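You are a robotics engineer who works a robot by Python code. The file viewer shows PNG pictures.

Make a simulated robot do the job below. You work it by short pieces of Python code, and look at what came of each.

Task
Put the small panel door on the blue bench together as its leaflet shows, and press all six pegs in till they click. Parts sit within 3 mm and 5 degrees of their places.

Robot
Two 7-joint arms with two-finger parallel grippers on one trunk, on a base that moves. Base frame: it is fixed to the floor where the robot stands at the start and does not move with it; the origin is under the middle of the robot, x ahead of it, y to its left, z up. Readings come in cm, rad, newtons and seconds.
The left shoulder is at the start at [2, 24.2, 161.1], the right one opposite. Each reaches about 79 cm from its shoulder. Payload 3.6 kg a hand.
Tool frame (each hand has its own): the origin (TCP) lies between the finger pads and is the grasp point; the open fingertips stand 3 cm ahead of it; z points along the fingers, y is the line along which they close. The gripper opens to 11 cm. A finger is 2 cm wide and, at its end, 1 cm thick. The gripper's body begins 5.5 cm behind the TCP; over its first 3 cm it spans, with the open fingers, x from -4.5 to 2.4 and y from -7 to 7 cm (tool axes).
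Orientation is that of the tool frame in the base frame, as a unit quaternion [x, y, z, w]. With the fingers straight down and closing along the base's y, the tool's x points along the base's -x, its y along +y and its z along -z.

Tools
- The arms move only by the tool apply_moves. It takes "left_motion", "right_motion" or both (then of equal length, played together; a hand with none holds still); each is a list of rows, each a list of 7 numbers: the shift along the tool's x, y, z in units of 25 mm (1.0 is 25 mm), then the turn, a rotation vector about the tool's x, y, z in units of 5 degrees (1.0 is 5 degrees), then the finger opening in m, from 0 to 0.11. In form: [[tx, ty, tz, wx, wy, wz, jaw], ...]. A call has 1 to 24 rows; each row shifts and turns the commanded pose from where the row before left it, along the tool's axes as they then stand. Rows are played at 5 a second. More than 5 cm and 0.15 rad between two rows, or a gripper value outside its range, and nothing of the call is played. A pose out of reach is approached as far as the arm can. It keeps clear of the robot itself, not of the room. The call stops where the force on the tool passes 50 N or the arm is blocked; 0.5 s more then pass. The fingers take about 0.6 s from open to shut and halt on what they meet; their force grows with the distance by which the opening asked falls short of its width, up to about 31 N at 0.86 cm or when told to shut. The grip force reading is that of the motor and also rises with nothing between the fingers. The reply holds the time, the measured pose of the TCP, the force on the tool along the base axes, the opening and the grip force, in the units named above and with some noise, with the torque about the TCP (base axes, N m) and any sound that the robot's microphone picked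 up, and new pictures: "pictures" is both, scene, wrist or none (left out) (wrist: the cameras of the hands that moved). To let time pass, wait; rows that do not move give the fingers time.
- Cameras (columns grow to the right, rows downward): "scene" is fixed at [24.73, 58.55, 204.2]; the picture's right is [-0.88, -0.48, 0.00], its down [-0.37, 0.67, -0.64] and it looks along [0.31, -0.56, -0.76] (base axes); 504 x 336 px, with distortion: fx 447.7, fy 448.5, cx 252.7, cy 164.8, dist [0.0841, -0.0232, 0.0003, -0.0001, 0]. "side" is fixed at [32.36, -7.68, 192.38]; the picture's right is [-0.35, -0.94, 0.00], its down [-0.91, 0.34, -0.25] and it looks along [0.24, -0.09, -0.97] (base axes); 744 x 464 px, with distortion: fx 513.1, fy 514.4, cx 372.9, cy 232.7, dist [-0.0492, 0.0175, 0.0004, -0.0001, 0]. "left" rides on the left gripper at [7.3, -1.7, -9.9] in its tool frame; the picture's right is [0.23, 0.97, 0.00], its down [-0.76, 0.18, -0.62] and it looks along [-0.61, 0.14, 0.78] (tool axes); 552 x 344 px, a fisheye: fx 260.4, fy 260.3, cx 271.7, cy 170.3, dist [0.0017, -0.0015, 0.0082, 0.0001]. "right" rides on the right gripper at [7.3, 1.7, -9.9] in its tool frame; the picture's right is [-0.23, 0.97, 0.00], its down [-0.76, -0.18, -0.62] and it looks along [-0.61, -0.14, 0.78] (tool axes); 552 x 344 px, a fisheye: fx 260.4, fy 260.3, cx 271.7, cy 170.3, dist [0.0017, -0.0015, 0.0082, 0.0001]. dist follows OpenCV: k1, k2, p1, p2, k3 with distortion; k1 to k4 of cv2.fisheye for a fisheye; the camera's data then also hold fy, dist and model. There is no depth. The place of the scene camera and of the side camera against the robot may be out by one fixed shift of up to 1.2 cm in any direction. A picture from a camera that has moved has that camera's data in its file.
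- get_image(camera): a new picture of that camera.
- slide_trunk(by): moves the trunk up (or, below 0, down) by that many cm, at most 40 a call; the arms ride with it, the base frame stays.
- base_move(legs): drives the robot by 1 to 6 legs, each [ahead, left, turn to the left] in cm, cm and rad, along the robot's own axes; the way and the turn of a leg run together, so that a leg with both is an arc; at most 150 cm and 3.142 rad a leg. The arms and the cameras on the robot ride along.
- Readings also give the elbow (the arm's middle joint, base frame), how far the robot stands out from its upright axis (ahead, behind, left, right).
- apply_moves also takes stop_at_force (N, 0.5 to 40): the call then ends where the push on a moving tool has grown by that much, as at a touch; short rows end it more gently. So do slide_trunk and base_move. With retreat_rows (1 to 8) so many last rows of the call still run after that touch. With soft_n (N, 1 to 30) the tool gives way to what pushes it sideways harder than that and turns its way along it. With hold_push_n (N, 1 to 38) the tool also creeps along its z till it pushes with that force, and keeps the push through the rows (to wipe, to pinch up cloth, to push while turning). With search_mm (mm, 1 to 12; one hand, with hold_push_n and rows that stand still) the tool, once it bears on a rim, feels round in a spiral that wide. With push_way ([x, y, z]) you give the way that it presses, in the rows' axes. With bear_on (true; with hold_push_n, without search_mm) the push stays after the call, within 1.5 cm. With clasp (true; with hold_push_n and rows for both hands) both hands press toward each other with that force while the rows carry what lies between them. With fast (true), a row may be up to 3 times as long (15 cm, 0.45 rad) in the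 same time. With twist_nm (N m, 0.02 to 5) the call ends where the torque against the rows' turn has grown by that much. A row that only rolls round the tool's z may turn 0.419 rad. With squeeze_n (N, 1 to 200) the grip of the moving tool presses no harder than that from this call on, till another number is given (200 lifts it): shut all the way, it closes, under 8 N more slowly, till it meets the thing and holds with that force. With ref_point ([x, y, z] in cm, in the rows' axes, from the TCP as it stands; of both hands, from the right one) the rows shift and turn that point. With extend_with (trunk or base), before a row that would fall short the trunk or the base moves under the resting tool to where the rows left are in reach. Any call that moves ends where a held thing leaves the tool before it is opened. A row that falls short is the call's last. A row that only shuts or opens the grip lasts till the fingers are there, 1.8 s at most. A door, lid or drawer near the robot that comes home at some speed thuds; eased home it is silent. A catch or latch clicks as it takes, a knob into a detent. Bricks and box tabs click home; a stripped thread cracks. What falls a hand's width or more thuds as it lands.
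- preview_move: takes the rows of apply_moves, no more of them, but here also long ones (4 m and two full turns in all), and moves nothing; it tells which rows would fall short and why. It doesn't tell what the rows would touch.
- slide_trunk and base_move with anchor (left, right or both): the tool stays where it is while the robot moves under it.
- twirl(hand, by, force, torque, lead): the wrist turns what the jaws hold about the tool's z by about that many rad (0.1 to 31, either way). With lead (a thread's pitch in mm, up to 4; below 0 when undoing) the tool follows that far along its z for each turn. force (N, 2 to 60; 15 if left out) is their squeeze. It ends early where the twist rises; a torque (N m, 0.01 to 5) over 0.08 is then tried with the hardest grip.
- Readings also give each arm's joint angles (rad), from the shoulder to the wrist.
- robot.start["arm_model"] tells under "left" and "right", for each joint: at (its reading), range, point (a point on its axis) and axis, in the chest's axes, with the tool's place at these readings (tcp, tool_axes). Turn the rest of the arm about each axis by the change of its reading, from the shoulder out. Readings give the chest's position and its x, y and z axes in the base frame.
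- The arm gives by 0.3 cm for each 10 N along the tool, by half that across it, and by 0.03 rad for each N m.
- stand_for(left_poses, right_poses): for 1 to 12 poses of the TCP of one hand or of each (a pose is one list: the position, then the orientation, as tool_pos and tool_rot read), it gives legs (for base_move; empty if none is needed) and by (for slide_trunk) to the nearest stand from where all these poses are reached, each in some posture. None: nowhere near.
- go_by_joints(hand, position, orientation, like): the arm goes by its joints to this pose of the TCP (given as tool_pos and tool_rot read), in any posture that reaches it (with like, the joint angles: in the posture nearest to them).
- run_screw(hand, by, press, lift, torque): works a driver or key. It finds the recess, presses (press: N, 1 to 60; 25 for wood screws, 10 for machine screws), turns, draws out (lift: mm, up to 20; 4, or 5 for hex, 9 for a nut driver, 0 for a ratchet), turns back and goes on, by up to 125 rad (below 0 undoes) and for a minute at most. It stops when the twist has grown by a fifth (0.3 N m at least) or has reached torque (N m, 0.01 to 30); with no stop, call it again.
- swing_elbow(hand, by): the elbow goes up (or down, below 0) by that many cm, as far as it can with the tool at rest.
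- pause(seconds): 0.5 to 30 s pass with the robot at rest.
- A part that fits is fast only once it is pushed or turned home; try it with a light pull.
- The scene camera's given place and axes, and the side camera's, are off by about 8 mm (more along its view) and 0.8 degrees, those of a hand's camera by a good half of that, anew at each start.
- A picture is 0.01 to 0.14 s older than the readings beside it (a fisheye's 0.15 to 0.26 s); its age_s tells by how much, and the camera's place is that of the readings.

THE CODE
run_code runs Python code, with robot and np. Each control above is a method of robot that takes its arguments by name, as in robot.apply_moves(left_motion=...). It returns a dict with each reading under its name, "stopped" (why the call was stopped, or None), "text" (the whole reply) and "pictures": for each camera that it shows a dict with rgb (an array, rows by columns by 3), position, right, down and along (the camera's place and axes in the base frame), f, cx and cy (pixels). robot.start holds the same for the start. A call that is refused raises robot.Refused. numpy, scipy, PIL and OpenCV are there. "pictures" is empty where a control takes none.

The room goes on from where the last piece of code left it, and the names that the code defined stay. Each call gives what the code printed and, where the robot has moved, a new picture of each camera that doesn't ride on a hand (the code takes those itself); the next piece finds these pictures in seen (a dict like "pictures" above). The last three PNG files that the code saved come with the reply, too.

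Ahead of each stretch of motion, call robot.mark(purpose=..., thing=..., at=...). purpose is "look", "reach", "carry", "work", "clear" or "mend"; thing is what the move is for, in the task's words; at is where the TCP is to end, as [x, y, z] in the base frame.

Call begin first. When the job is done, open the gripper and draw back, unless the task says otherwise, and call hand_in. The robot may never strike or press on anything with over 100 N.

Request:
begin()

```text
The code runs in /workdir/runs/start0.
time: 0.0
left_tool_pos: [28.45, 2.06, 106.93]
left_tool_rot: [0.0, 1.0, 0.0, 0.0]
left_contact_force: [-0.4, -0.3, -0.1]
left_ft_torque: [0.01, 0.0, 0.02]
left_opening: 11.0
left_grasp_force: 0.1
left_joint angles: [0.066, -0.068, -0.686, 1.428, 0.572, -1.841, 1.271]
left_elbow: [6.35, 20.16, 130.41]
right_tool_pos: [35.52, -31.42, 111.85]
right_tool_rot: [0.0, 1.0, 0.0, 0.0]
right_contact_force: [-0.6, 0.1, -0.4]
right_ft_torque: [0.03, 0.0, -0.02]
right_opening: 10.99
right_grasp_force: 0.1
right_joint angles: [0.098, -0.061, 0.295, 1.616, 2.344, 2.087, 2.133]
right_elbow: [7.64, -23.05, 130.36]
trunk travel left (down, up): [-72.4, 3.9]
robot x, y, heading: [0.02, -0.08, -0.002]
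stands out: [41.5, 27.0, 30.3, 38.4]
chest position: [0.05, 0.06, 161.06]
chest axes: [[1.0, 0.0, -0.0007], [0.0, 1.0, 0.0001], [0.0007, -0.0001, 1.0]]
at 0 s; pictures: scene, side
```

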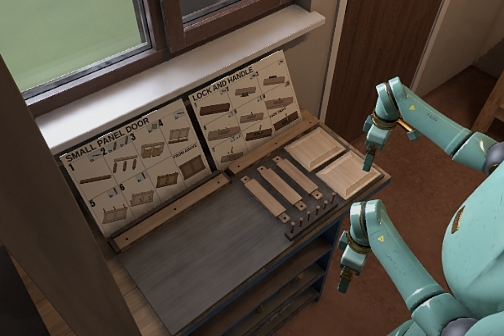

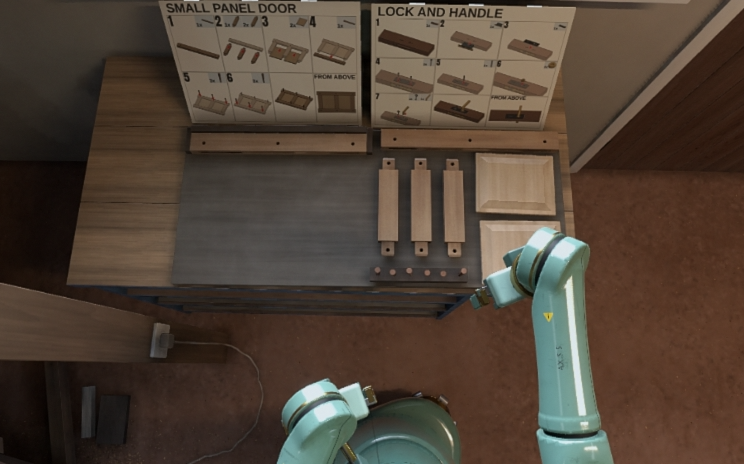

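```python
from PIL import Image
import cv2, json
print(robot.start.keys())
print(robot.start['text'])
P=robot.start['pictures']
for k,v in P.items():
    print(k,{a:b for a,b in v.items() if a!='rgb'})
def save(rgb,name,box=None,s=1):
    im=Image.fromarray(np.asarray(rgb).astype(np.uint8))
    if box: im=im.crop(box)
    if s!=1: im=im.resize((int(im.width*s),int(im.height*s)),Image.BICUBIC)
    im.save(name)
save(P['side']['rgb'],'a.png',(150,0,380,135),6)
save(P['side']['rgb'],'b.png',(160,110,600,310),3.5)
save(P['scene']['rgb'],'c.png',(50,40,400,300),4)
print(robot.start['arm_model'])
```

```text
dict_keys(['stopped', 'text', 'time', 'left_tool_pos', 'left_tool_rot', 'left_contact_force', 'left_ft_torque', 'left_opening', 'left_grasp_force', 'left_joint angles', 'left_elbow', 'right_tool_pos', 'right_tool_rot', 'right_contact_force', 'right_ft_torque', 'right_opening', 'right_grasp_force', 'right_joint angles', 'right_elbow', 'trunk travel left (down, up)', 'robot x, y, heading', 'stands out', 'chest position', 'chest axes', 'pictures', 'arm_model'])
time: 0.0
left_tool_pos: [28.45, 2.06, 106.93]
left_tool_rot: [0.0, 1.0, 0.0, 0.0]
left_contact_force: [-0.4, -0.3, -0.1]
left_ft_torque: [0.01, 0.0, 0.02]
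left_opening: 11.0
left_grasp_force: 0.1
left_joint angles: [0.066, -0.068, -0.686, 1.428, 0.572, -1.841, 1.271]
left_elbow: [6.35, 20.16, 130.41]
right_tool_pos: [35.52, -31.42, 111.85]
right_tool_rot: [0.0, 1.0, 0.0, 0.0]
right_contact_force: [-0.6, 0.1, -0.4]
right_ft_torque: [0.03, 0.0, -0.02]
right_opening: 10.99
right_grasp_force: 0.1
right_joint angles: [0.098, -0.061, 0.295, 1.616, 2.344, 2.087, 2.133]
right_elbow: [7.64, -23.05, 130.36]
trunk travel left (down, up): [-72.4, 3.9]
robot x, y, heading: [0.02, -0.08, -0.002]
stands out: [41.5, 27.0, 30.3, 38.4]
chest position: [0.05, 0.06, 161.06]
chest axes: [[1.0, 0.0, -0.0007], [0.0, 1.0, 0.0001], [0.0007, -0.0001, 1.0]]
scene {'position': array([ 24.73,  58.55, 204.2 ]), 'right': array([-0.875 , -0.4842,  0.    ]), 'down': array([-0.3701,  0.6688, -0.6448]), 'along': array([ 0.3122, -0.5642, -0.7643]), 'f': 447.7, 'cx': 252.7, 'cy': 164.8, 'fy': 448.5, 'dist': array([ 0.0841, -0.0232,  0.0003, -0.0001,  0.    ]), 'model': 'radial', 'age_s': 0.046}
right {'position': array([ 28.38, -29.65, 121.76]), 'right': array([0.2271, 0.9739, 0.0025]), 'down': array([ 0.7609, -0.179 ,  0.6238]), 'along': array([ 0.6079, -0.1398, -0.7816]), 'f': 260.4, 'cx': 271.7, 'cy': 170.3, 'fy': 260.3, 'dist': array([ 0.0017, -0.0015,  0.0082,  0.0001]), 'model': 'fisheye', 'age_s': 0.208}
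left {'position': array([ 21.32,   0.32, 116.8 ]), 'right': array([-0.2272,  0.9738, -0.0013]), 'down': array([0.7611, 0.1784, 0.6236]), 'along': array([ 0.6076,  0.1406, -0.7817]), 'f': 260.4, 'cx': 271.7, 'cy': 170.3, 'fy': 260.3, 'dist': array([ 0.0017, -0.0015,  0.0082,  0.0001]), 'model': 'fisheye', 'age_s': 0.208}
side {'position': array([ 32.36,  -7.68, 192.38]), 'right': array([-0.3522, -0.9359,  0.    ]), 'down': array([-0.9059,  0.3408, -0.2514]), 'along': array([ 0.2353, -0.0885, -0.9679]), 'f': 513.1, 'cx': 372.9, 'cy': 232.7, 'fy': 514.4, 'dist': array([-0.0492,  0.0175,  0.0004, -0.0001,  0.    ]), 'model': 'radial', 'age_s': 0.046}
{'left': {'at': [0.06685, -0.0672, -0.68557, 1.42733, 0.57212, -1.84167, 1.27077], 'range': [[-1.15192, 2.96706], [-0.40143, 2.56563], [-2.56563, 2.56563], [0.03491, 2.51327], [-2.86234, 2.86234], [-2.86234, 2.86234], [-3.00197, 3.00197]], 'point': [[1.96, 17.38, 0.02], [1.96, 24.19, 0.02], [2.59, 23.56, -9.29], [6.29, 20.24, -30.76], [13.27, 14.46, -34.12], [28.37, 2.03, -35.08], [28.38, 2.03, -40.58]], 'axis': [[0.0, -1.0, 0.0001], [0.9977, 0.0, 0.0671], [-0.067, 0.0673, 0.9955], [-0.6352, -0.7723, 0.0095], [-0.7711, 0.6348, 0.0488], [-0.8277, -0.2559, 0.4995], [-0.0008, 0.0001, 1.0]], 'slides': [False, False, False, False, False, False, False], 'tcp': [28.39, 2.03, -54.08], 'tool_axes': [[-1.0, -0.0001, -0.0008], [-0.0001, 1.0, -0.0001], [0.0008, -0.0001, -1.0]]}, 'right': {'at': [0.09844, -0.06144, 0.29514, 1.61565, 2.3445, 2.08724, 2.13244], 'range': [[-1.15192, 2.96706], [-0.40143, 2.56563], [-2.56563, 2.56563], [0.03491, 2.51327], [-2.86234, 2.86234], [-2.86234, 2.86234], [-3.00197, 3.00197]], 'point': [[1.96, -17.35, 0.03], [1.96, -24.16, 0.03], [2.88, -23.58, -9.27], [7.81, -23.09, -30.74], [16.96, -25.65, -32.51], [35.54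, -31.38, -30.14], [35.54, -31.38, -35.64]], 'axis': [[0.0, -1.0, 0.0001], [-0.9951, 0.0, -0.0985], [0.0983, 0.0613, -0.9933], [-0.2836, -0.955, -0.087], [0.9485, -0.2927, 0.121], [0.7334, 0.4613, -0.4993], [0.001, 0.0002, -1.0]], 'slides': [False, False, False, False, False, False, False], 'tcp': [35.56, -31.38, -49.14], 'tool_axes': [[-1.0, -0.0001, -0.001], [-0.0001, 1.0, 0.0002], [0.001, 0.0002, -1.0]]}}
at 0 s; pictures: a.png, b.png, c.png
```

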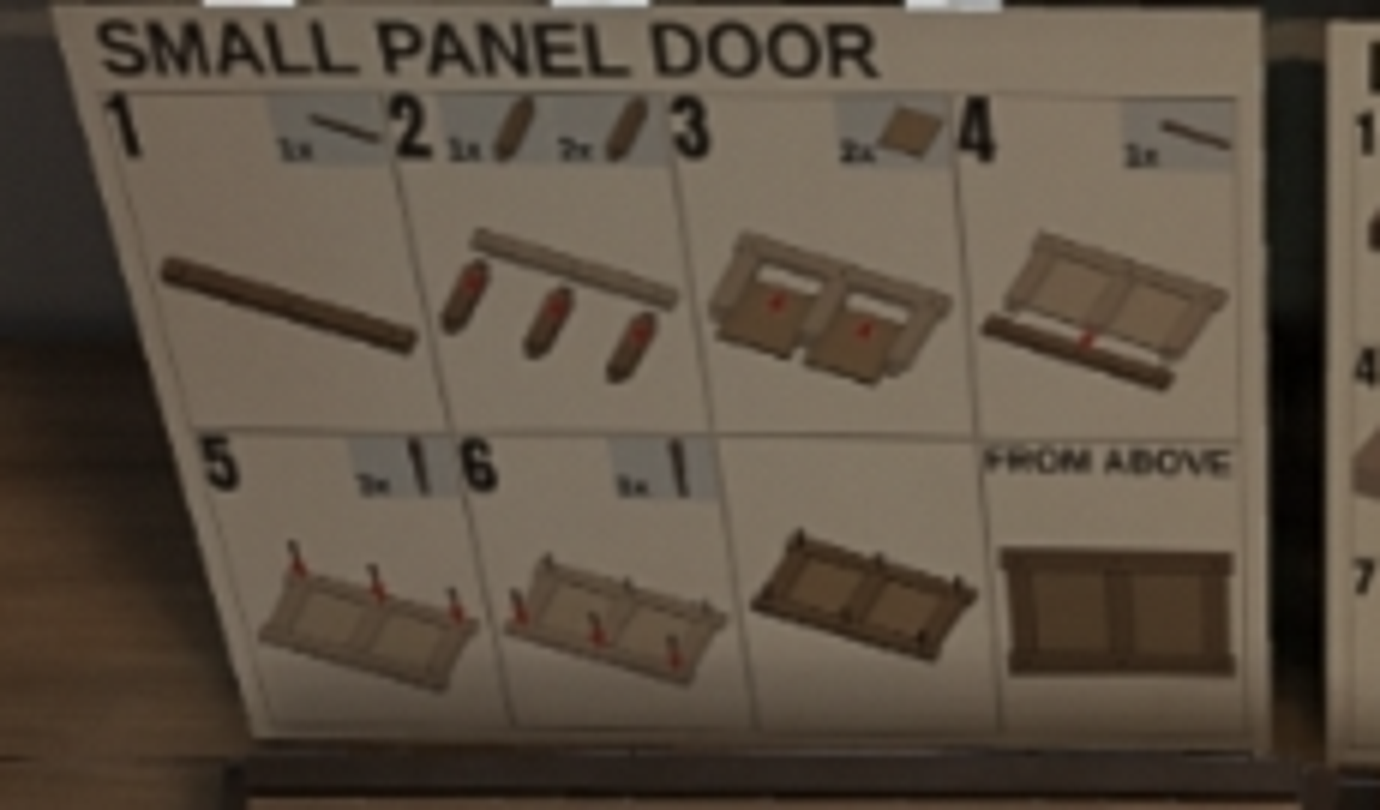

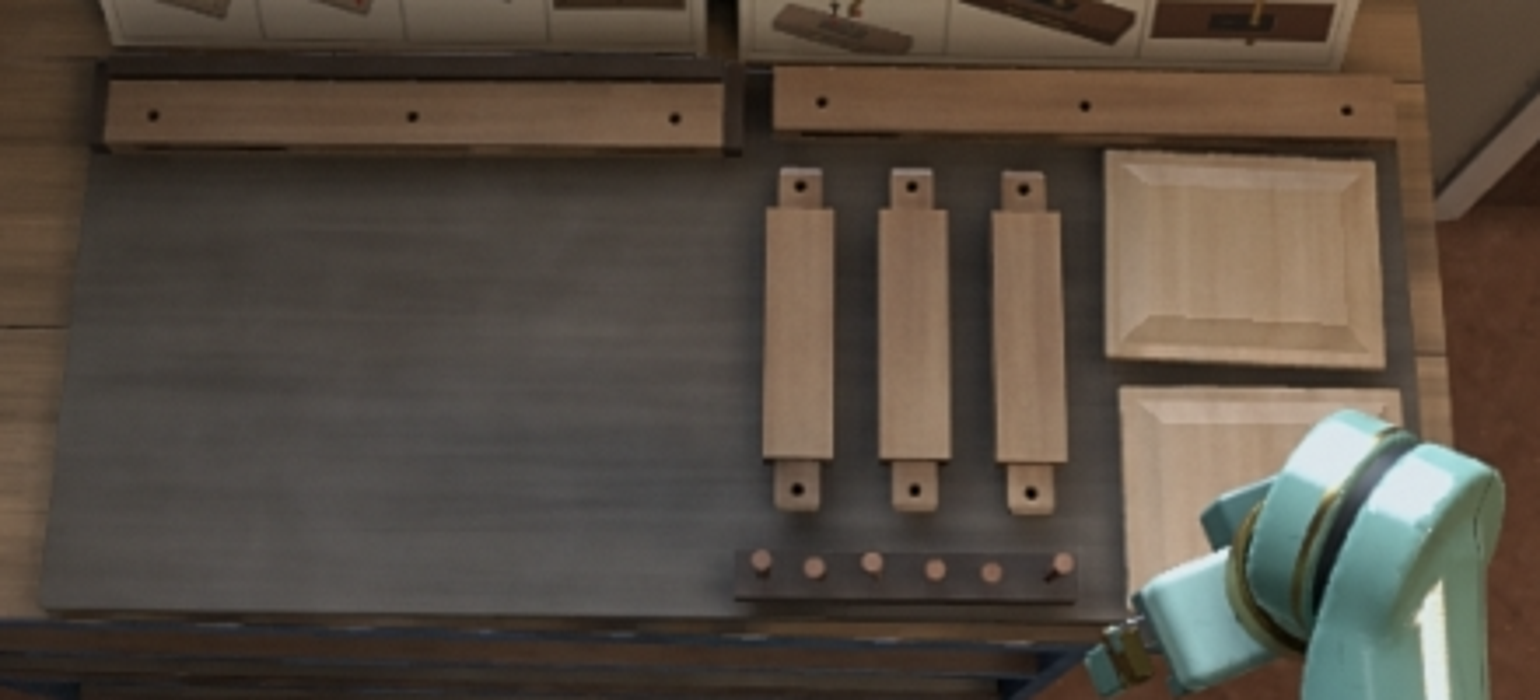

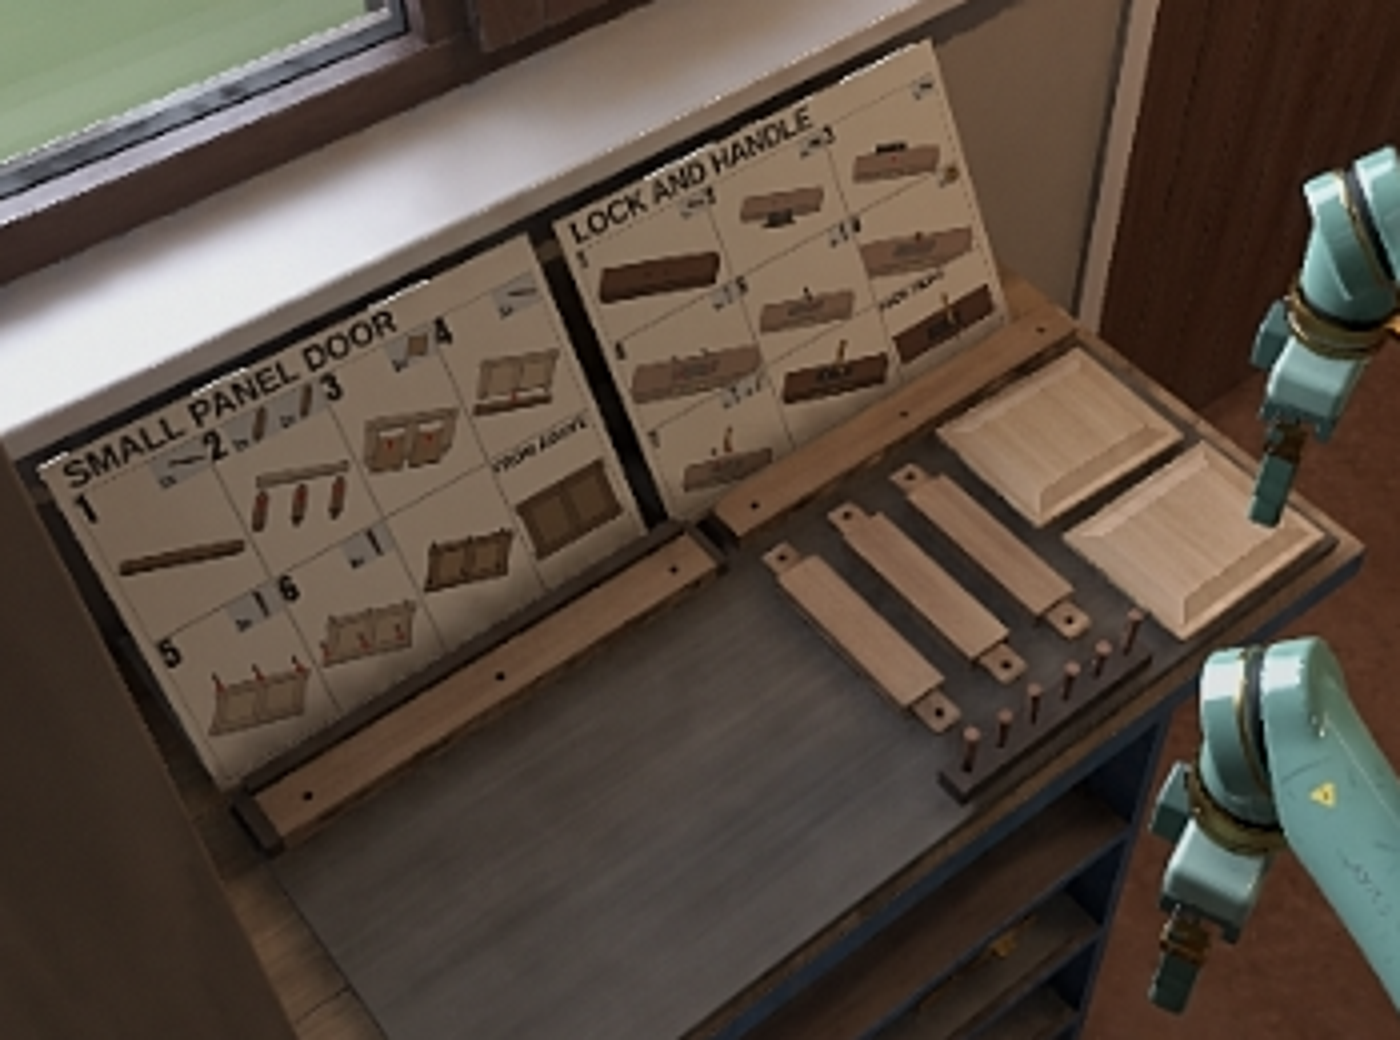

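```python
def grab(cam,n=6):
    ims=[robot.get_image(camera=cam) for _ in range(n)]
    return ims
x=robot.get_image(camera='side')
print(type(x), x.keys())
def avg(cam,n=8):
    ps=[]
    for _ in range(n):
        x=robot.get_image(camera=cam)
        ps.append(x['pictures'][cam] if 'pictures' in x else x)
    d=dict(ps[-1]); d['rgb']=np.mean([p['rgb'].astype(float) for p in ps],0)
    return d
S0=avg('side',16); C0=avg('scene',16); L0=avg('left',8); R0=avg('right',8)
print(x.get('time'))
save(L0['rgb'],'a.png',None,2.5);save(R0['rgb'],'b.png',None,2.5)
def gam(rgb,g=0.7,k=1.0): return np.clip(255*(np.clip(rgb*k,0,255)/255.)**g,0,255)
save(gam(S0['rgb'],1,1.7),'c.png',(150,0,380,135),6)
```

```text
<class 'dict'> dict_keys(['stopped', 'text', 'taken', 'pictures'])
None
at 0 s; pictures: a.png, b.png, c.png
```

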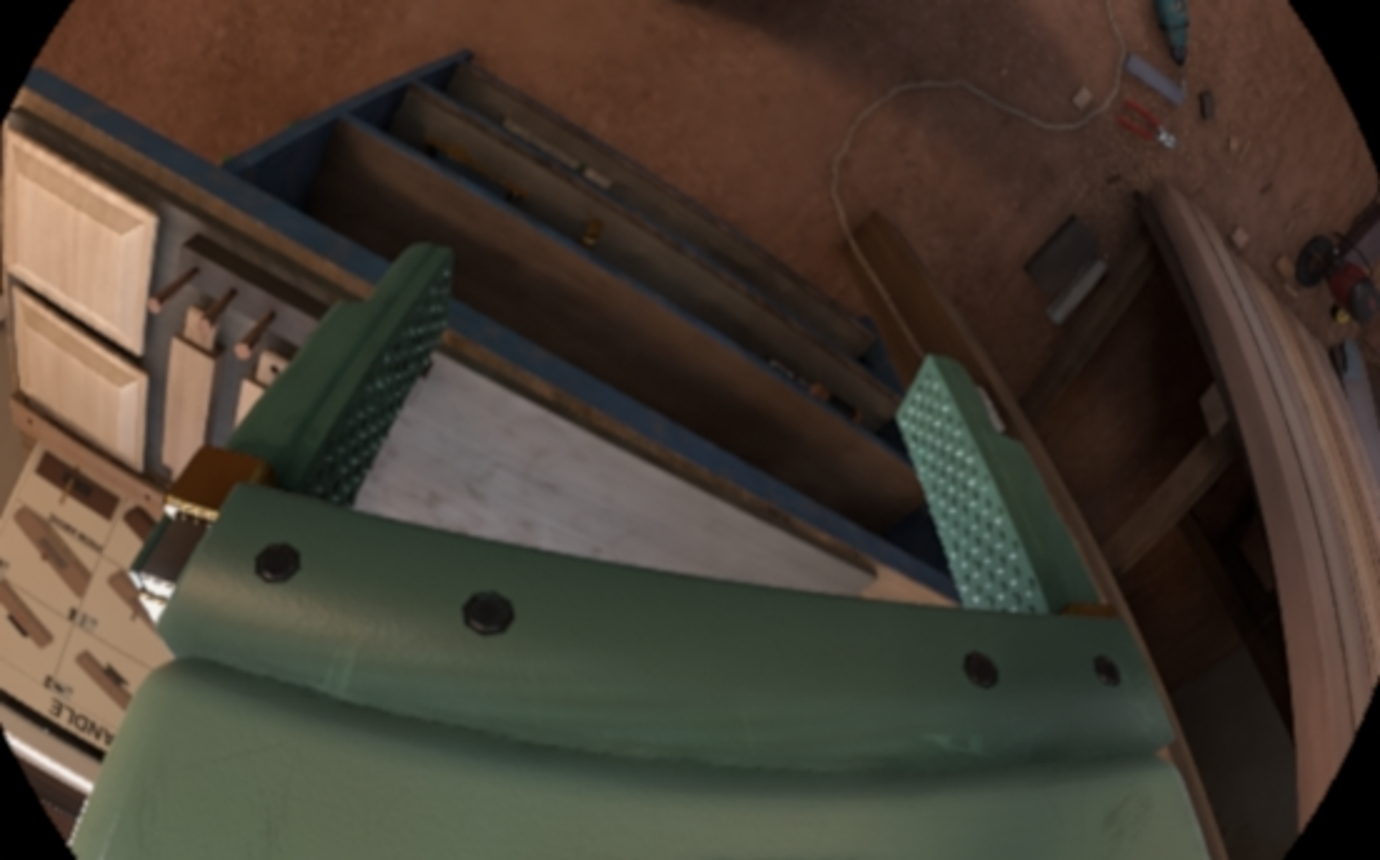

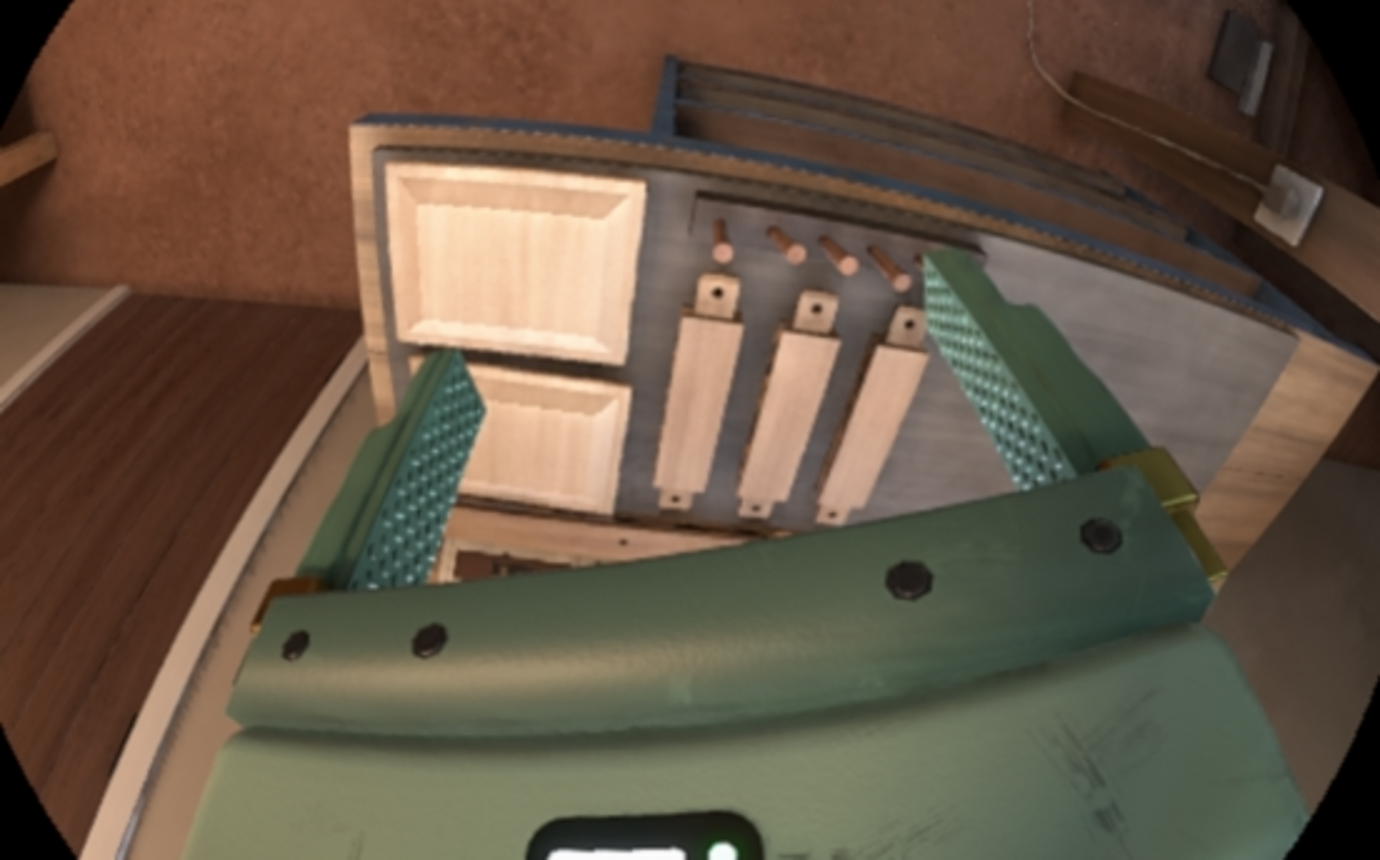

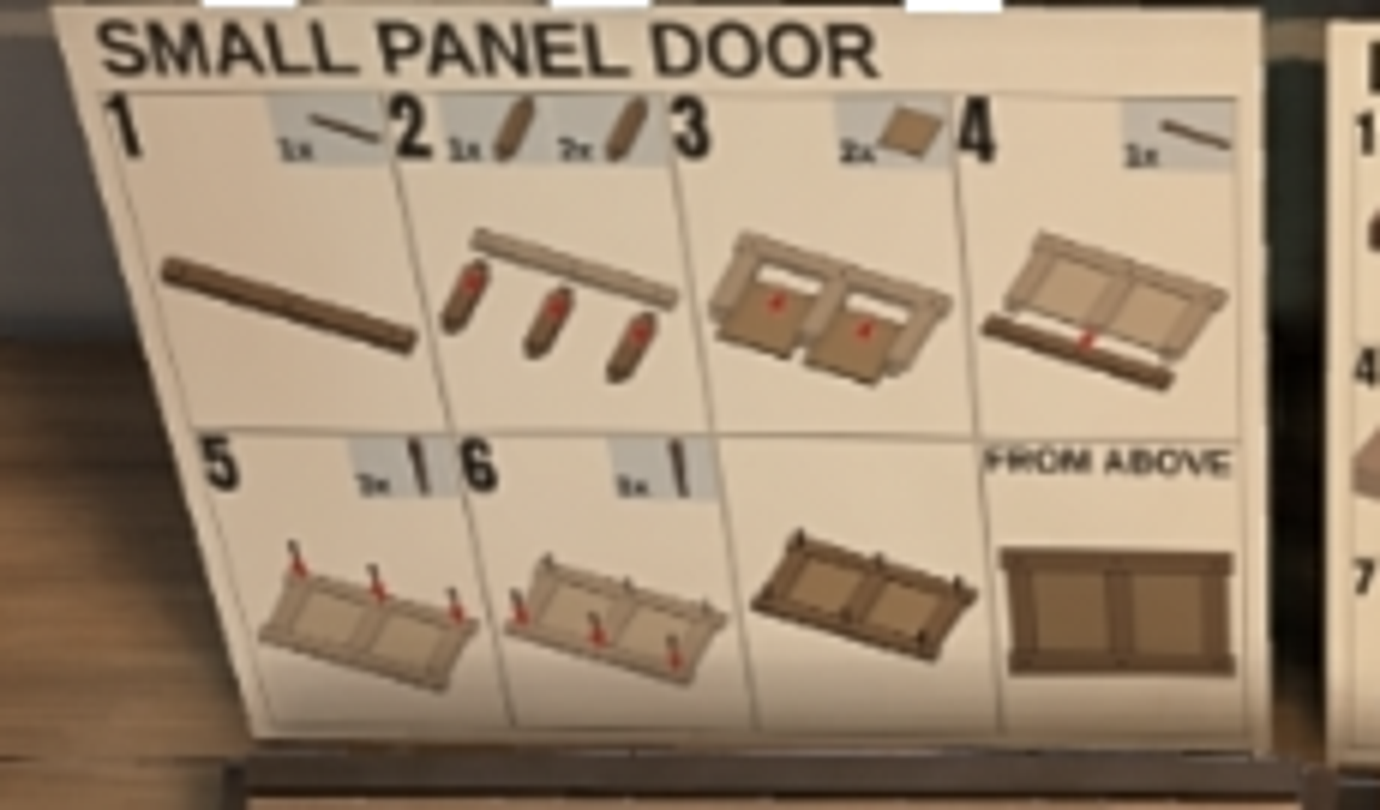

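```python
from scipy.spatial.transform import Rotation as Rot
from scipy.optimize import least_squares
def camR(c):
    M=np.array([c['right'],c['down'],c['along']],float).T
    u,s,vt=np.linalg.svd(M); return u@vt
def proj(c,X):
    X=np.atleast_2d(np.array(X,float)); Y=(X-c['position'])@camR(c)
    d=c['dist']
    if c['model']=='fisheye':
        r=np.hypot(Y[:,0],Y[:,1]); th=np.arctan2(r,Y[:,2])
        td=th*(1+d[0]*th**2+d[1]*th**4+d[2]*th**6+d[3]*th**8)
        a=Y[:,0]/np.maximum(r,1e-9)*td;b=Y[:,1]/np.maximum(r,1e-9)*td
    else:
        x=Y[:,0]/Y[:,2];y=Y[:,1]/Y[:,2];r2=x*x+y*y
        k=1+d[0]*r2+d[1]*r2**2+d[4]*r2**3
        a=x*k+2*d[2]*x*y+d[3]*(r2+2*x*x); b=y*k+d[2]*(r2+2*y*y)+2*d[3]*x*y
    return np.stack([c['cx']+c['f']*a,c['cy']+c['fy']*b],1)
def ray(c,uv):
    uv=np.atleast_2d(np.array(uv,float))
    K=np.array([[c['f'],0,c['cx']],[0,c['fy'],c['cy']],[0,0,1.]])
    if c['model']=='fisheye':
        a=(uv[:,0]-c['cx'])/c['f'];b=(uv[:,1]-c['cy'])/c['fy'];td=np.hypot(a,b);th=td.copy();d=c['dist']
        for _ in range(30):
            th=td/(1+d[0]*th**2+d[1]*th**4+d[2]*th**6+d[3]*th**8)
        v=np.stack([np.sin(th)*a/np.maximum(td,1e-9),np.sin(th)*b/np.maximum(td,1e-9),np.cos(th)],1)
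    else:
        p=cv2.undistortPoints(uv.reshape(-1,1,2),K,np.array(c['dist'],float)).reshape(-1,2)
        v=np.c_[p,np.ones(len(p))]; v/=np.linalg.norm(v,axis=1)[:,None]
    return v@camR(c).T
def onz(c,uv,z):
    v=ray(c,uv); return c['position']+v*((z-c['position'][2])/v[:,2])[:,None]
def tri(obs):
    A=np.zeros((3,3));b=np.zeros(3)
    for c,uv in obs:
        v=ray(c,uv)[0];M=np.eye(3)-np.outer(v,v);A+=M;b+=M@c['position']
    X=np.linalg.solve(A,b)
    return X,[np.round(proj(c,X)[0]-uv,1) for c,uv in obs]
from PIL import ImageDraw
def view(c,name,box=None,s=4,k=1.3,g=0.9,step=10,pts=None):
    rgb=gam(c['rgb'].astype(float),g,k)
    H,W=rgb.shape[:2]
    if box is None: box=(0,0,W,H)
    im=Image.fromarray(rgb.astype(np.uint8)).crop(box); im=im.resize((int(im.width*s),int(im.height*s)),Image.BICUBIC)
    d=ImageDraw.Draw(im)
    if step:
        for u in range((box[0]//step+1)*step,box[2],step):
            x=(u+.5-box[0])*s; d.line([x,0,x,6],fill=(255,255,0)); d.text((x-8,7),str(u),fill=(255,255,0))
        for v in range((box[1]//step+1)*step,box[3],step):
            y=(v+.5-box[1])*s; d.line([0,y,6,y],fill=(255,255,0)); d.text((8,y-5),str(v),fill=(255,255,0))
    if pts is not None:
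        for u,v in pts:
            x=(u+.5-box[0])*s;y=(v+.5-box[1])*s; d.line([x-4,y,x+4,y],fill=(0,255,0));d.line([x,y-4,x,y+4],fill=(0,255,0))
    im.save(name)
np.set_printoptions(precision=2,suppress=True,linewidth=160)
view(S0,'a.png',(360,120,580,290),6)
view(C0,'b.png',(220,105,400,250),7)
view(R0,'c.png',(135,40,405,235),5,k=1)
```

```text
at 0 s; pictures: a.png, b.png, c.png
```

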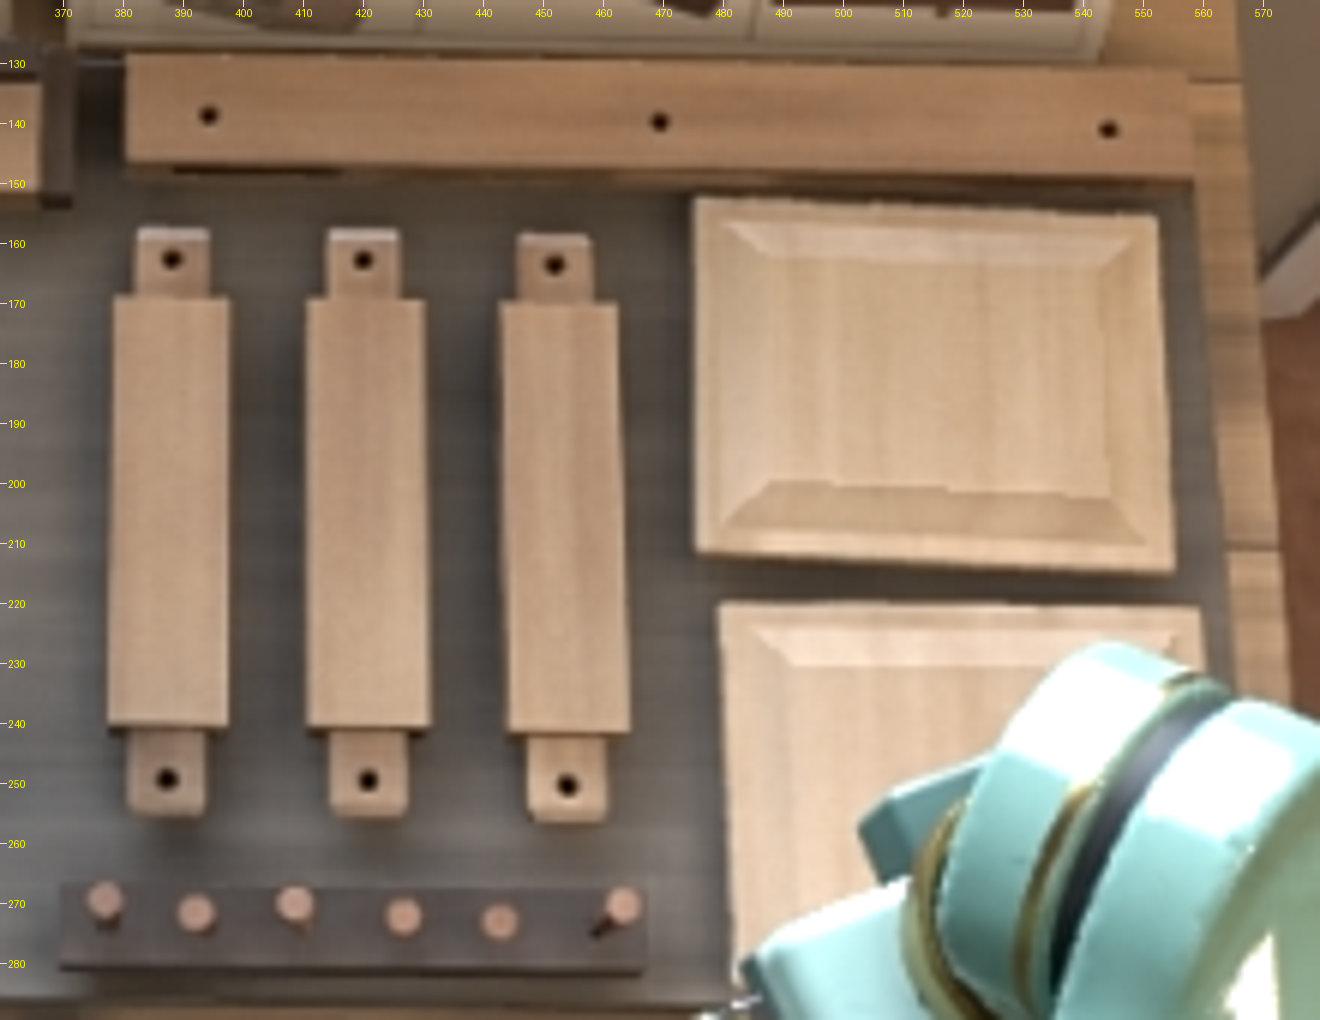

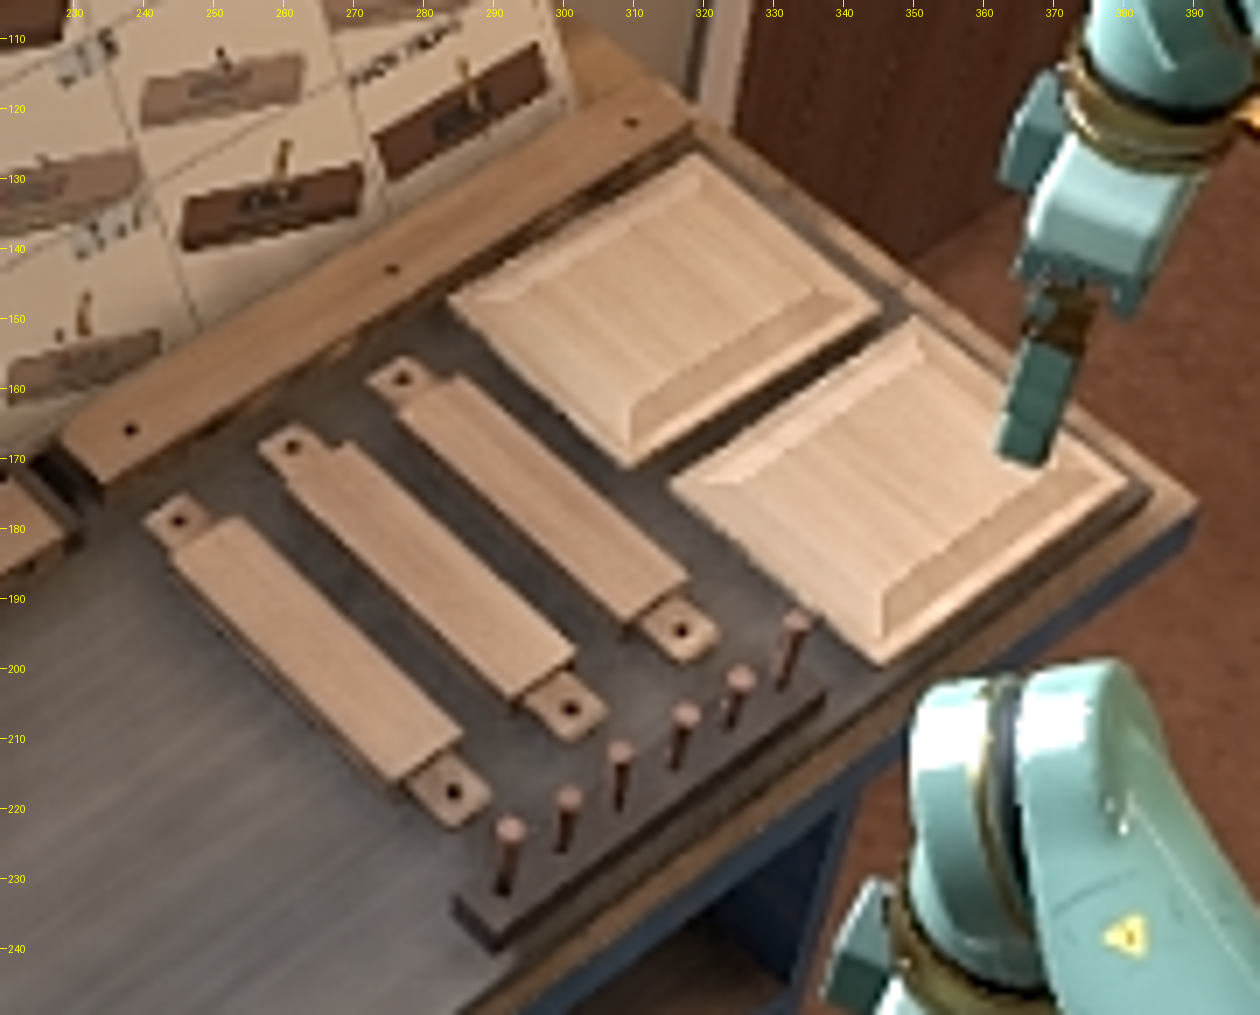

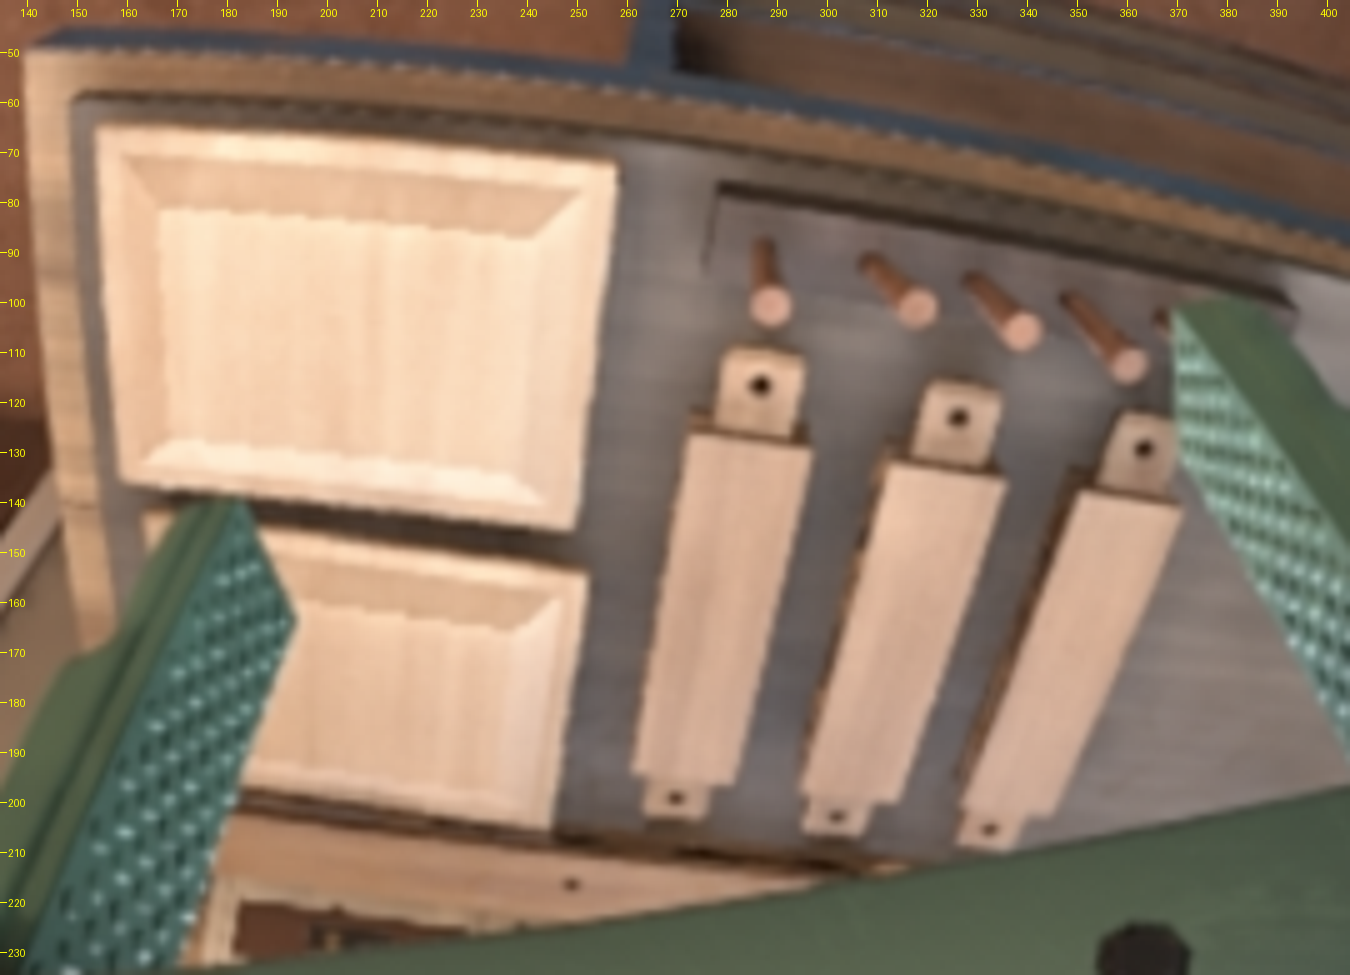

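```python
def dark(c,uv,r=3.5,it=4):
    g=c['rgb'].astype(float).mean(2);u,v=uv
    for _ in range(it):
        x0,y0=int(round(u)),int(round(v));R=int(np.ceil(r))+1
        yy,xx=np.mgrid[y0-R:y0+R+1,x0-R:x0+R+1]
        p=g[y0-R:y0+R+1,x0-R:x0+R+1];d=np.hypot(xx-u,yy-v)
        bg=np.median(p[(d>r-0.8)&(d<r+0.7)])
        w=np.clip(bg-p-0.12*(bg-p[d<r].min()),0,None)*(d<r)
        u,v=(w*xx).sum()/w.sum(),(w*yy).sum()/w.sum()
    return np.array([u,v])
def px(box,s,x,y): return np.array([box[0]+x/s-.5,box[1]+y/s-.5])
a=lambda x,y:px((360,120),6,x,y); b=lambda x,y:px((220,105),7,x,y); r=lambda x,y:px((135,40),5,x,y)
F={}
def add(n,s=None,c=None,rr=None,hole=True):
    o={}
    for k,cam,p,rad in (('S',S0,s,3.3),('C',C0,c,2.5),('R',R0,rr,3.5)):
        if p is not None: o[k]=dark(cam,p,rad) if hole else np.array(p)
    F[n]=o
add('A_far',a(172,259),b(179,521),r(990,829));add('B_far',a(363,260),b(292,447),r(837,817));add('C_far',a(555,264),b(403,378),r(676,797))
add('A_near',a(167,779),b(453,792),r(1145,448));add('B_near',a(368,780),b(571,709),r(959,417));add('C_near',a(568,785),b(682,630),r(761,385))
add('T1',a(209,115),b(131,430));add('T2',a(660,122),b(391,269),r(572,884));add('T3',a(1109,129),b(632,123))
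s2=lambda x,y:px((160,110),3.5,x,y); c2=lambda x,y:px((50,40),4,x,y)
add('S1',s2(153,116),c2(308,796));add('S2',s2(413,117),c2(501,676));add('S3',s2(675,119),c2(674,569))
add('p1',a(105,899),b(511,828),None,False);add('p2',a(196,913),b(570,798),None,False);add('p3',a(295,903),b(621,753),r(1128,365),False)
add('p4',a(404,916),b(687,714),r(1022,331),False);add('p5',a(499,921),b(741,678),r(917,308),False);add('p6',a(623,905),b(797,623),r(771,306),False)
add('P1a',a(694,198),b(447,298),None,False);add('P1b',a(1157,216),b(697,152),None,False);add('P1c',a(1175,572),b(882,309),r(143,511),False);add('P1d',a(696,551),b(627,469),r(588,573),False)
add('P2a',a(719,603),b(668,485),r(575,529),False);add('P2b',a(1200,608),b(915,315),r(122,481),False);add('P2c',None,b(1129,483),r(95,128),False);add('P2d',None,b(880,667),r(618,163),False)
add('Bs1',a(307,726),b(511,700),r(1006,481),False);add('Bs2',a(431,726),b(576,650),r(888,461),False)
add('As1',a(108,724),b(394,782),r(1183,511),False);add('As2',a(229,725),b(463,733),r(1078,489),False)
add('Cs1',a(510,732),b(625,622),r(811,449),False);add('Cs2',a(630,732),b(689,577),r(689,433),False)
cams={'S':S0,'C':C0,'R':R0}
for n,o in F.items():
    X,res=tri([(cams[k],v) for k,v in o.items()])
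    print(n,X,res, tri([(cams[k],v) for k,v in o.items() if k!='R'])[0] if 'S' in o and 'C' in o else '')
```

```text
A_far [ 74.32 -26.27  80.27] [array([-4.2,  0.8]), array([ 1. , -0.4]), array([-2.8,  0.8])] [ 75.4  -27.73  77.57]
B_far [ 71.63 -33.22  80.36] [array([-4.2,  0.8]), array([ 0.8, -0.5]), array([-2.9,  0.5])] [ 72.62 -34.86  77.6 ]
C_far [ 68.92 -40.23  80.04] [array([-4.1,  0.9]), array([ 0.6, -0.3]), array([-3.3,  0.7])] [ 69.78 -42.    77.47]
A_near [ 55.   -18.55  80.33] [array([-4.6,  1. ]), array([ 1.3, -0.9]), array([-3.3,  0.8])] [ 55.73 -19.9   77.3 ]
B_near [ 52.3  -25.57  80.25] [array([-4.5,  1.2]), array([ 1.1, -0.8]), array([-3.6,  0.9])] [ 52.92 -27.11  77.26]
C_near [ 49.58 -32.49  80.03] [array([-4.8,  1. ]), array([ 1. , -0.6]), array([-4.1,  1. ])] [ 50.11 -34.26  77.05]
T1 [ 80.29 -31.18  78.46] [array([-0.3, -0.7]), array([0.4, 0.3])] [ 80.29 -31.18  78.46]
T2 [ 72.78 -46.29  80.75] [array([-4. ,  0.9]), array([ 0.4, -0.4]), array([-3.1,  0.5])] [ 73.7  -48.19  78.19]
T3 [ 67.09 -65.35  77.82] [array([-0.1, -0.3]), array([0.2, 0.1])] [ 67.09 -65.35  77.82]
S1 [95.97 12.41 78.59] [array([-0.7, -1.7]), array([1.1, 0.8])] [95.97 12.41 78.59]
S2 [89.39 -4.39 78.57] [array([-0.6, -1.4]), array([0.9, 0.6])] [89.39 -4.39 78.57]
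S3 [ 82.81 -21.29  78.43] [array([-0.4, -1. ]), array([0.6, 0.4])] [ 82.81 -21.29  78.43]
p1 [ 51.11 -15.58  83.58] [array([-0.4, -0.9]), array([0.6, 0.3])] [ 51.11 -15.58  83.58]
p2 [ 49.51 -18.47  83.38] [array([-0.4, -0.8]), array([0.6, 0.3])] [ 49.51 -18.47  83.38]
p3 [ 48.04 -20.58  86.12] [array([-4.5,  1.5]), array([ 1. , -1.1]), array([-3.8,  0.8])] [ 48.57 -21.95  83.23]
p4 [ 46.26 -23.93  86.17] [array([-4.7,  1.5]), array([ 1., -1.]), array([-4.2,  1.1])] [ 46.76 -25.45  83.23]
p5 [ 44.94 -27.01  86.06] [array([-4.7,  1.5]), array([ 0.9, -0.9]), array([-4.3,  1.2])] [ 45.38 -28.58  83.23]
p6 [ 43.98 -31.32  85.85] [array([-4.8,  1.4]), array([ 0.7, -0.9]), array([-4.7,  0.8])] [ 44.36 -33.05  82.96]
P1a [ 70.39 -48.39  77.51] [array([-0.2, -0.4]), array([0.2, 0.1])] [ 70.39 -48.39  77.51]
P1b [ 63.28 -66.12  76.69] [array([-0.1, -0.1]), array([0.1, 0. ])] [ 63.28 -66.12  76.69]
P1c [ 49.5  -58.82  77.85] [array([-3.8,  0. ]), array([-0.2, -0.2]), array([-3.9, -0.3])] [ 49.62 -60.5   75.99]
P1d [ 56.37 -40.88  79.45] [array([-4.4,  1. ]), array([ 0.5, -0.5]), array([-3.9,  0.7])] [ 56.96 -42.73  76.75]
P2a [ 54.09 -40.78  79.66] [array([-4.5,  1.2]), array([ 0.4, -0.6]), array([-4.2,  0.7])] [ 54.65 -42.69  76.86]
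P2b [ 47.78 -58.99  78.08] [array([-3.8,  0.2]), array([-0.3, -0.1]), array([-4.2, -0.2])] [ 47.85 -60.63  76.33]
P2c [ 33.75 -51.52  80.1 ] [array([-0., -0.]), array([-0. , -0.1])] 
P2d [ 40.37 -34.63  80.12] [array([0.2, 0.2]), array([-0. ,  0.6])] 
Bs1 [ 54.88 -24.15  80.95] [array([-4.3,  1.2]), array([ 1. , -0.8]), array([-3.3,  0.8])] [ 55.54 -25.57  78.12]
Bs2 [ 53.36 -28.47  80.64] [array([-4.6,  1. ]), array([ 1.1, -0.5]), array([-3.8,  1.3])] [ 54.01 -30.07  77.81]
As1 [ 57.56 -17.23  81.09] [array([-4.3,  1.1]), array([ 1.2, -0.9]), array([-3. ,  0.7])] [ 58.3  -18.47  78.24]
As2 [ 55.98 -21.42  80.8 ] [array([-4.5,  1.2]), array([ 1.2, -0.7]), array([-3.4,  1.2])] [ 56.72 -22.82  77.91]
Cs1 [ 52.08 -31.14  80.74] [array([-4.6,  1.1]), array([ 0.9, -0.7]), array([-3.8,  0.8])] [ 52.66 -32.82  77.82]
Cs2 [ 50.56 -35.38  80.45] [array([-4.7,  1. ]), array([ 0.7, -0.7]), array([-4.2,  0.7])] [ 51.08 -37.22  77.48]
at 0 s; pictures: none, as the robot has not moved
```

```python
def adj(c,p):
    d=dict(c);R=Rot.from_rotvec(np.radians(p[3:6])).as_matrix()@camR(c)
    d['position']=np.array(c['position'])+p[:3];d['right'],d['down'],d['along']=R.T
    return d
names=list(F); X0=np.array([tri([(cams[k],v) for k,v in F[n].items()])[0] for n in names])
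groups=[['A_far','B_far','C_far','A_near','B_near','C_near'],['T1','T2','T3','S1','S2','S3','As1','As2','Bs1','Bs2','Cs1','Cs2'],['p%d'%i for i in range(1,7)],[n for n in names if n[0]=='P']]
def resid(x):
    cs={k:adj(cams[k],x[6*i:6*i+6]) for i,k in enumerate('SCR')}
    X=x[18:].reshape(-1,3);out=[]
    for j,n in enumerate(names):
        sg=0.15 if (n[0] in 'TS' or '_' in n) else (0.25 if n[0]=='p' else 0.6)
        for k,v in F[n].items(): out+=list((proj(cs[k],X[j])[0]-v)/sg)
    for g in groups:
        z=np.array([X[names.index(n),2] for n in g]); out+=list((z-z.mean())/0.03)
    out+=list(x[0:3]/0.8)+list(x[3:6]/0.5)+list(x[6:9]/0.8)+list(x[9:12]/0.5)+list(x[12:15]/0.25)+list(x[15:18]/0.3)
    return np.array(out)
sol=least_squares(resid,np.r_[np.zeros(18),X0.ravel()])
print(sol.cost,sol.x[:18].reshape(3,6))
XB=dict(zip(names,sol.x[18:].reshape(-1,3)))
d=XB['S1']-XB['S3'];ang=np.arctan2(d[1],d[0])-np.pi/2;print(np.degrees(ang))
Rb=Rot.from_euler('z',ang).as_matrix()
for n in names: print(n,XB[n],(XB[n]-XB['S2'])@Rb)
Sa=adj(S0,sol.x[:6]);Ca=adj(C0,sol.x[6:12]);Ra=adj(R0,sol.x[12:18])
st=robot.start
def tips(st,h):
    p=np.array(st[h+'_tool_pos']);R=Rot.from_quat(st[h+'_tool_rot']).as_matrix();o=st[h+'_opening']/2
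    return np.array([p+R@np.array([x,s*(o+y),3]) for s in(-1,1) for x in(-1,1) for y in(0,1)])
T=np.r_[tips(st,'left'),tips(st,'right')]
view(Ca,'a.png',(320,130,400,300),7,pts=proj(Ca,T))
view(Sa,'b.png',(170,115,390,175),6.5)
view(Ca,'c.png',(100,160,250,265),9)
```

```text
15.584131460058542 [[-0.63  0.57 -0.2   0.56 -0.35 -0.12]
 [ 0.29 -0.13  0.19  0.07  0.42  0.22]
 [ 0.03 -0.04  0.   -0.1   0.2  -0.01]]
-21.55280960048171
A_far [ 74.2  -25.69  80.06] [ -4.54 -26.27  -0.68]
B_far [ 71.53 -32.66  80.1 ] [ -4.47 -33.73  -0.64]
C_far [ 68.65 -39.55  80.06] [ -4.61 -41.2   -0.68]
A_near [ 54.92 -17.98  80.08] [-25.31 -26.18  -0.66]
B_near [ 52.18 -24.99  80.07] [-25.27 -33.71  -0.67]
C_near [ 49.38 -31.86  80.07] [-25.36 -41.12  -0.67]
T1 [ 79.08 -29.13  80.74] [  1.26 -27.67   0.  ]
T2 [ 72.51 -45.58  80.75] [  1.19 -45.39   0.01]
T3 [ 65.92 -62.03  80.74] [  1.1  -63.11   0.  ]
S1 [94.58 13.58 80.74] [-0.01 17.74  0.  ]
S2 [88.08 -2.93 80.74] [0. 0. 0.]
S3 [ 81.54 -19.45  80.74] [ -0.01 -17.76  -0.  ]
p1 [ 50.47 -13.87  85.97] [-30.96 -23.99   5.23]
p2 [ 48.87 -16.65  85.97] [-31.42 -27.16   5.22]
p3 [ 47.95 -20.03  85.96] [-31.04 -30.64   5.22]
p4 [ 46.17 -23.37  85.97] [-31.47 -34.41   5.23]
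p5 [ 44.81 -26.44  85.96] [-31.6  -37.76   5.22]
p6 [ 43.82 -30.7   85.96] [-30.96 -42.09   5.22]
P1a [ 69.38 -45.9   79.79] [ -1.6  -46.84  -0.95]
P1b [ 62.19 -62.67  79.79] [ -2.13 -65.08  -0.95]
P1c [ 48.77 -56.84  79.79] [-16.75 -64.59  -0.95]
P1d [ 56.04 -40.08  79.79] [-16.15 -46.33  -0.95]
P2a [ 53.87 -40.05  79.79] [-18.18 -47.09  -0.95]
P2b [ 47.17 -57.12  79.79] [-18.14 -65.43  -0.95]
P2c [ 33.66 -51.8   79.79] [-32.66 -65.45  -0.95]
P2d [ 40.24 -34.76  79.79] [-32.8  -47.18  -0.95]
Bs1 [ 54.79 -23.58  80.74] [-23.37 -31.44   0.  ]
Bs2 [ 53.12 -27.85  80.74] [-23.36 -36.02  -0.  ]
As1 [ 57.53 -16.66  80.74] [-23.36 -23.99   0.  ]
As2 [ 55.82 -20.83  80.74] [-23.43 -28.51  -0.  ]
Cs1 [ 51.91 -30.53  80.74] [-23.5  -38.96   0.  ]
Cs2 [ 50.3  -34.67  80.74] [-23.47 -43.41  -0.  ]
at 0 s; pictures: a.png, b.png, c.png
```

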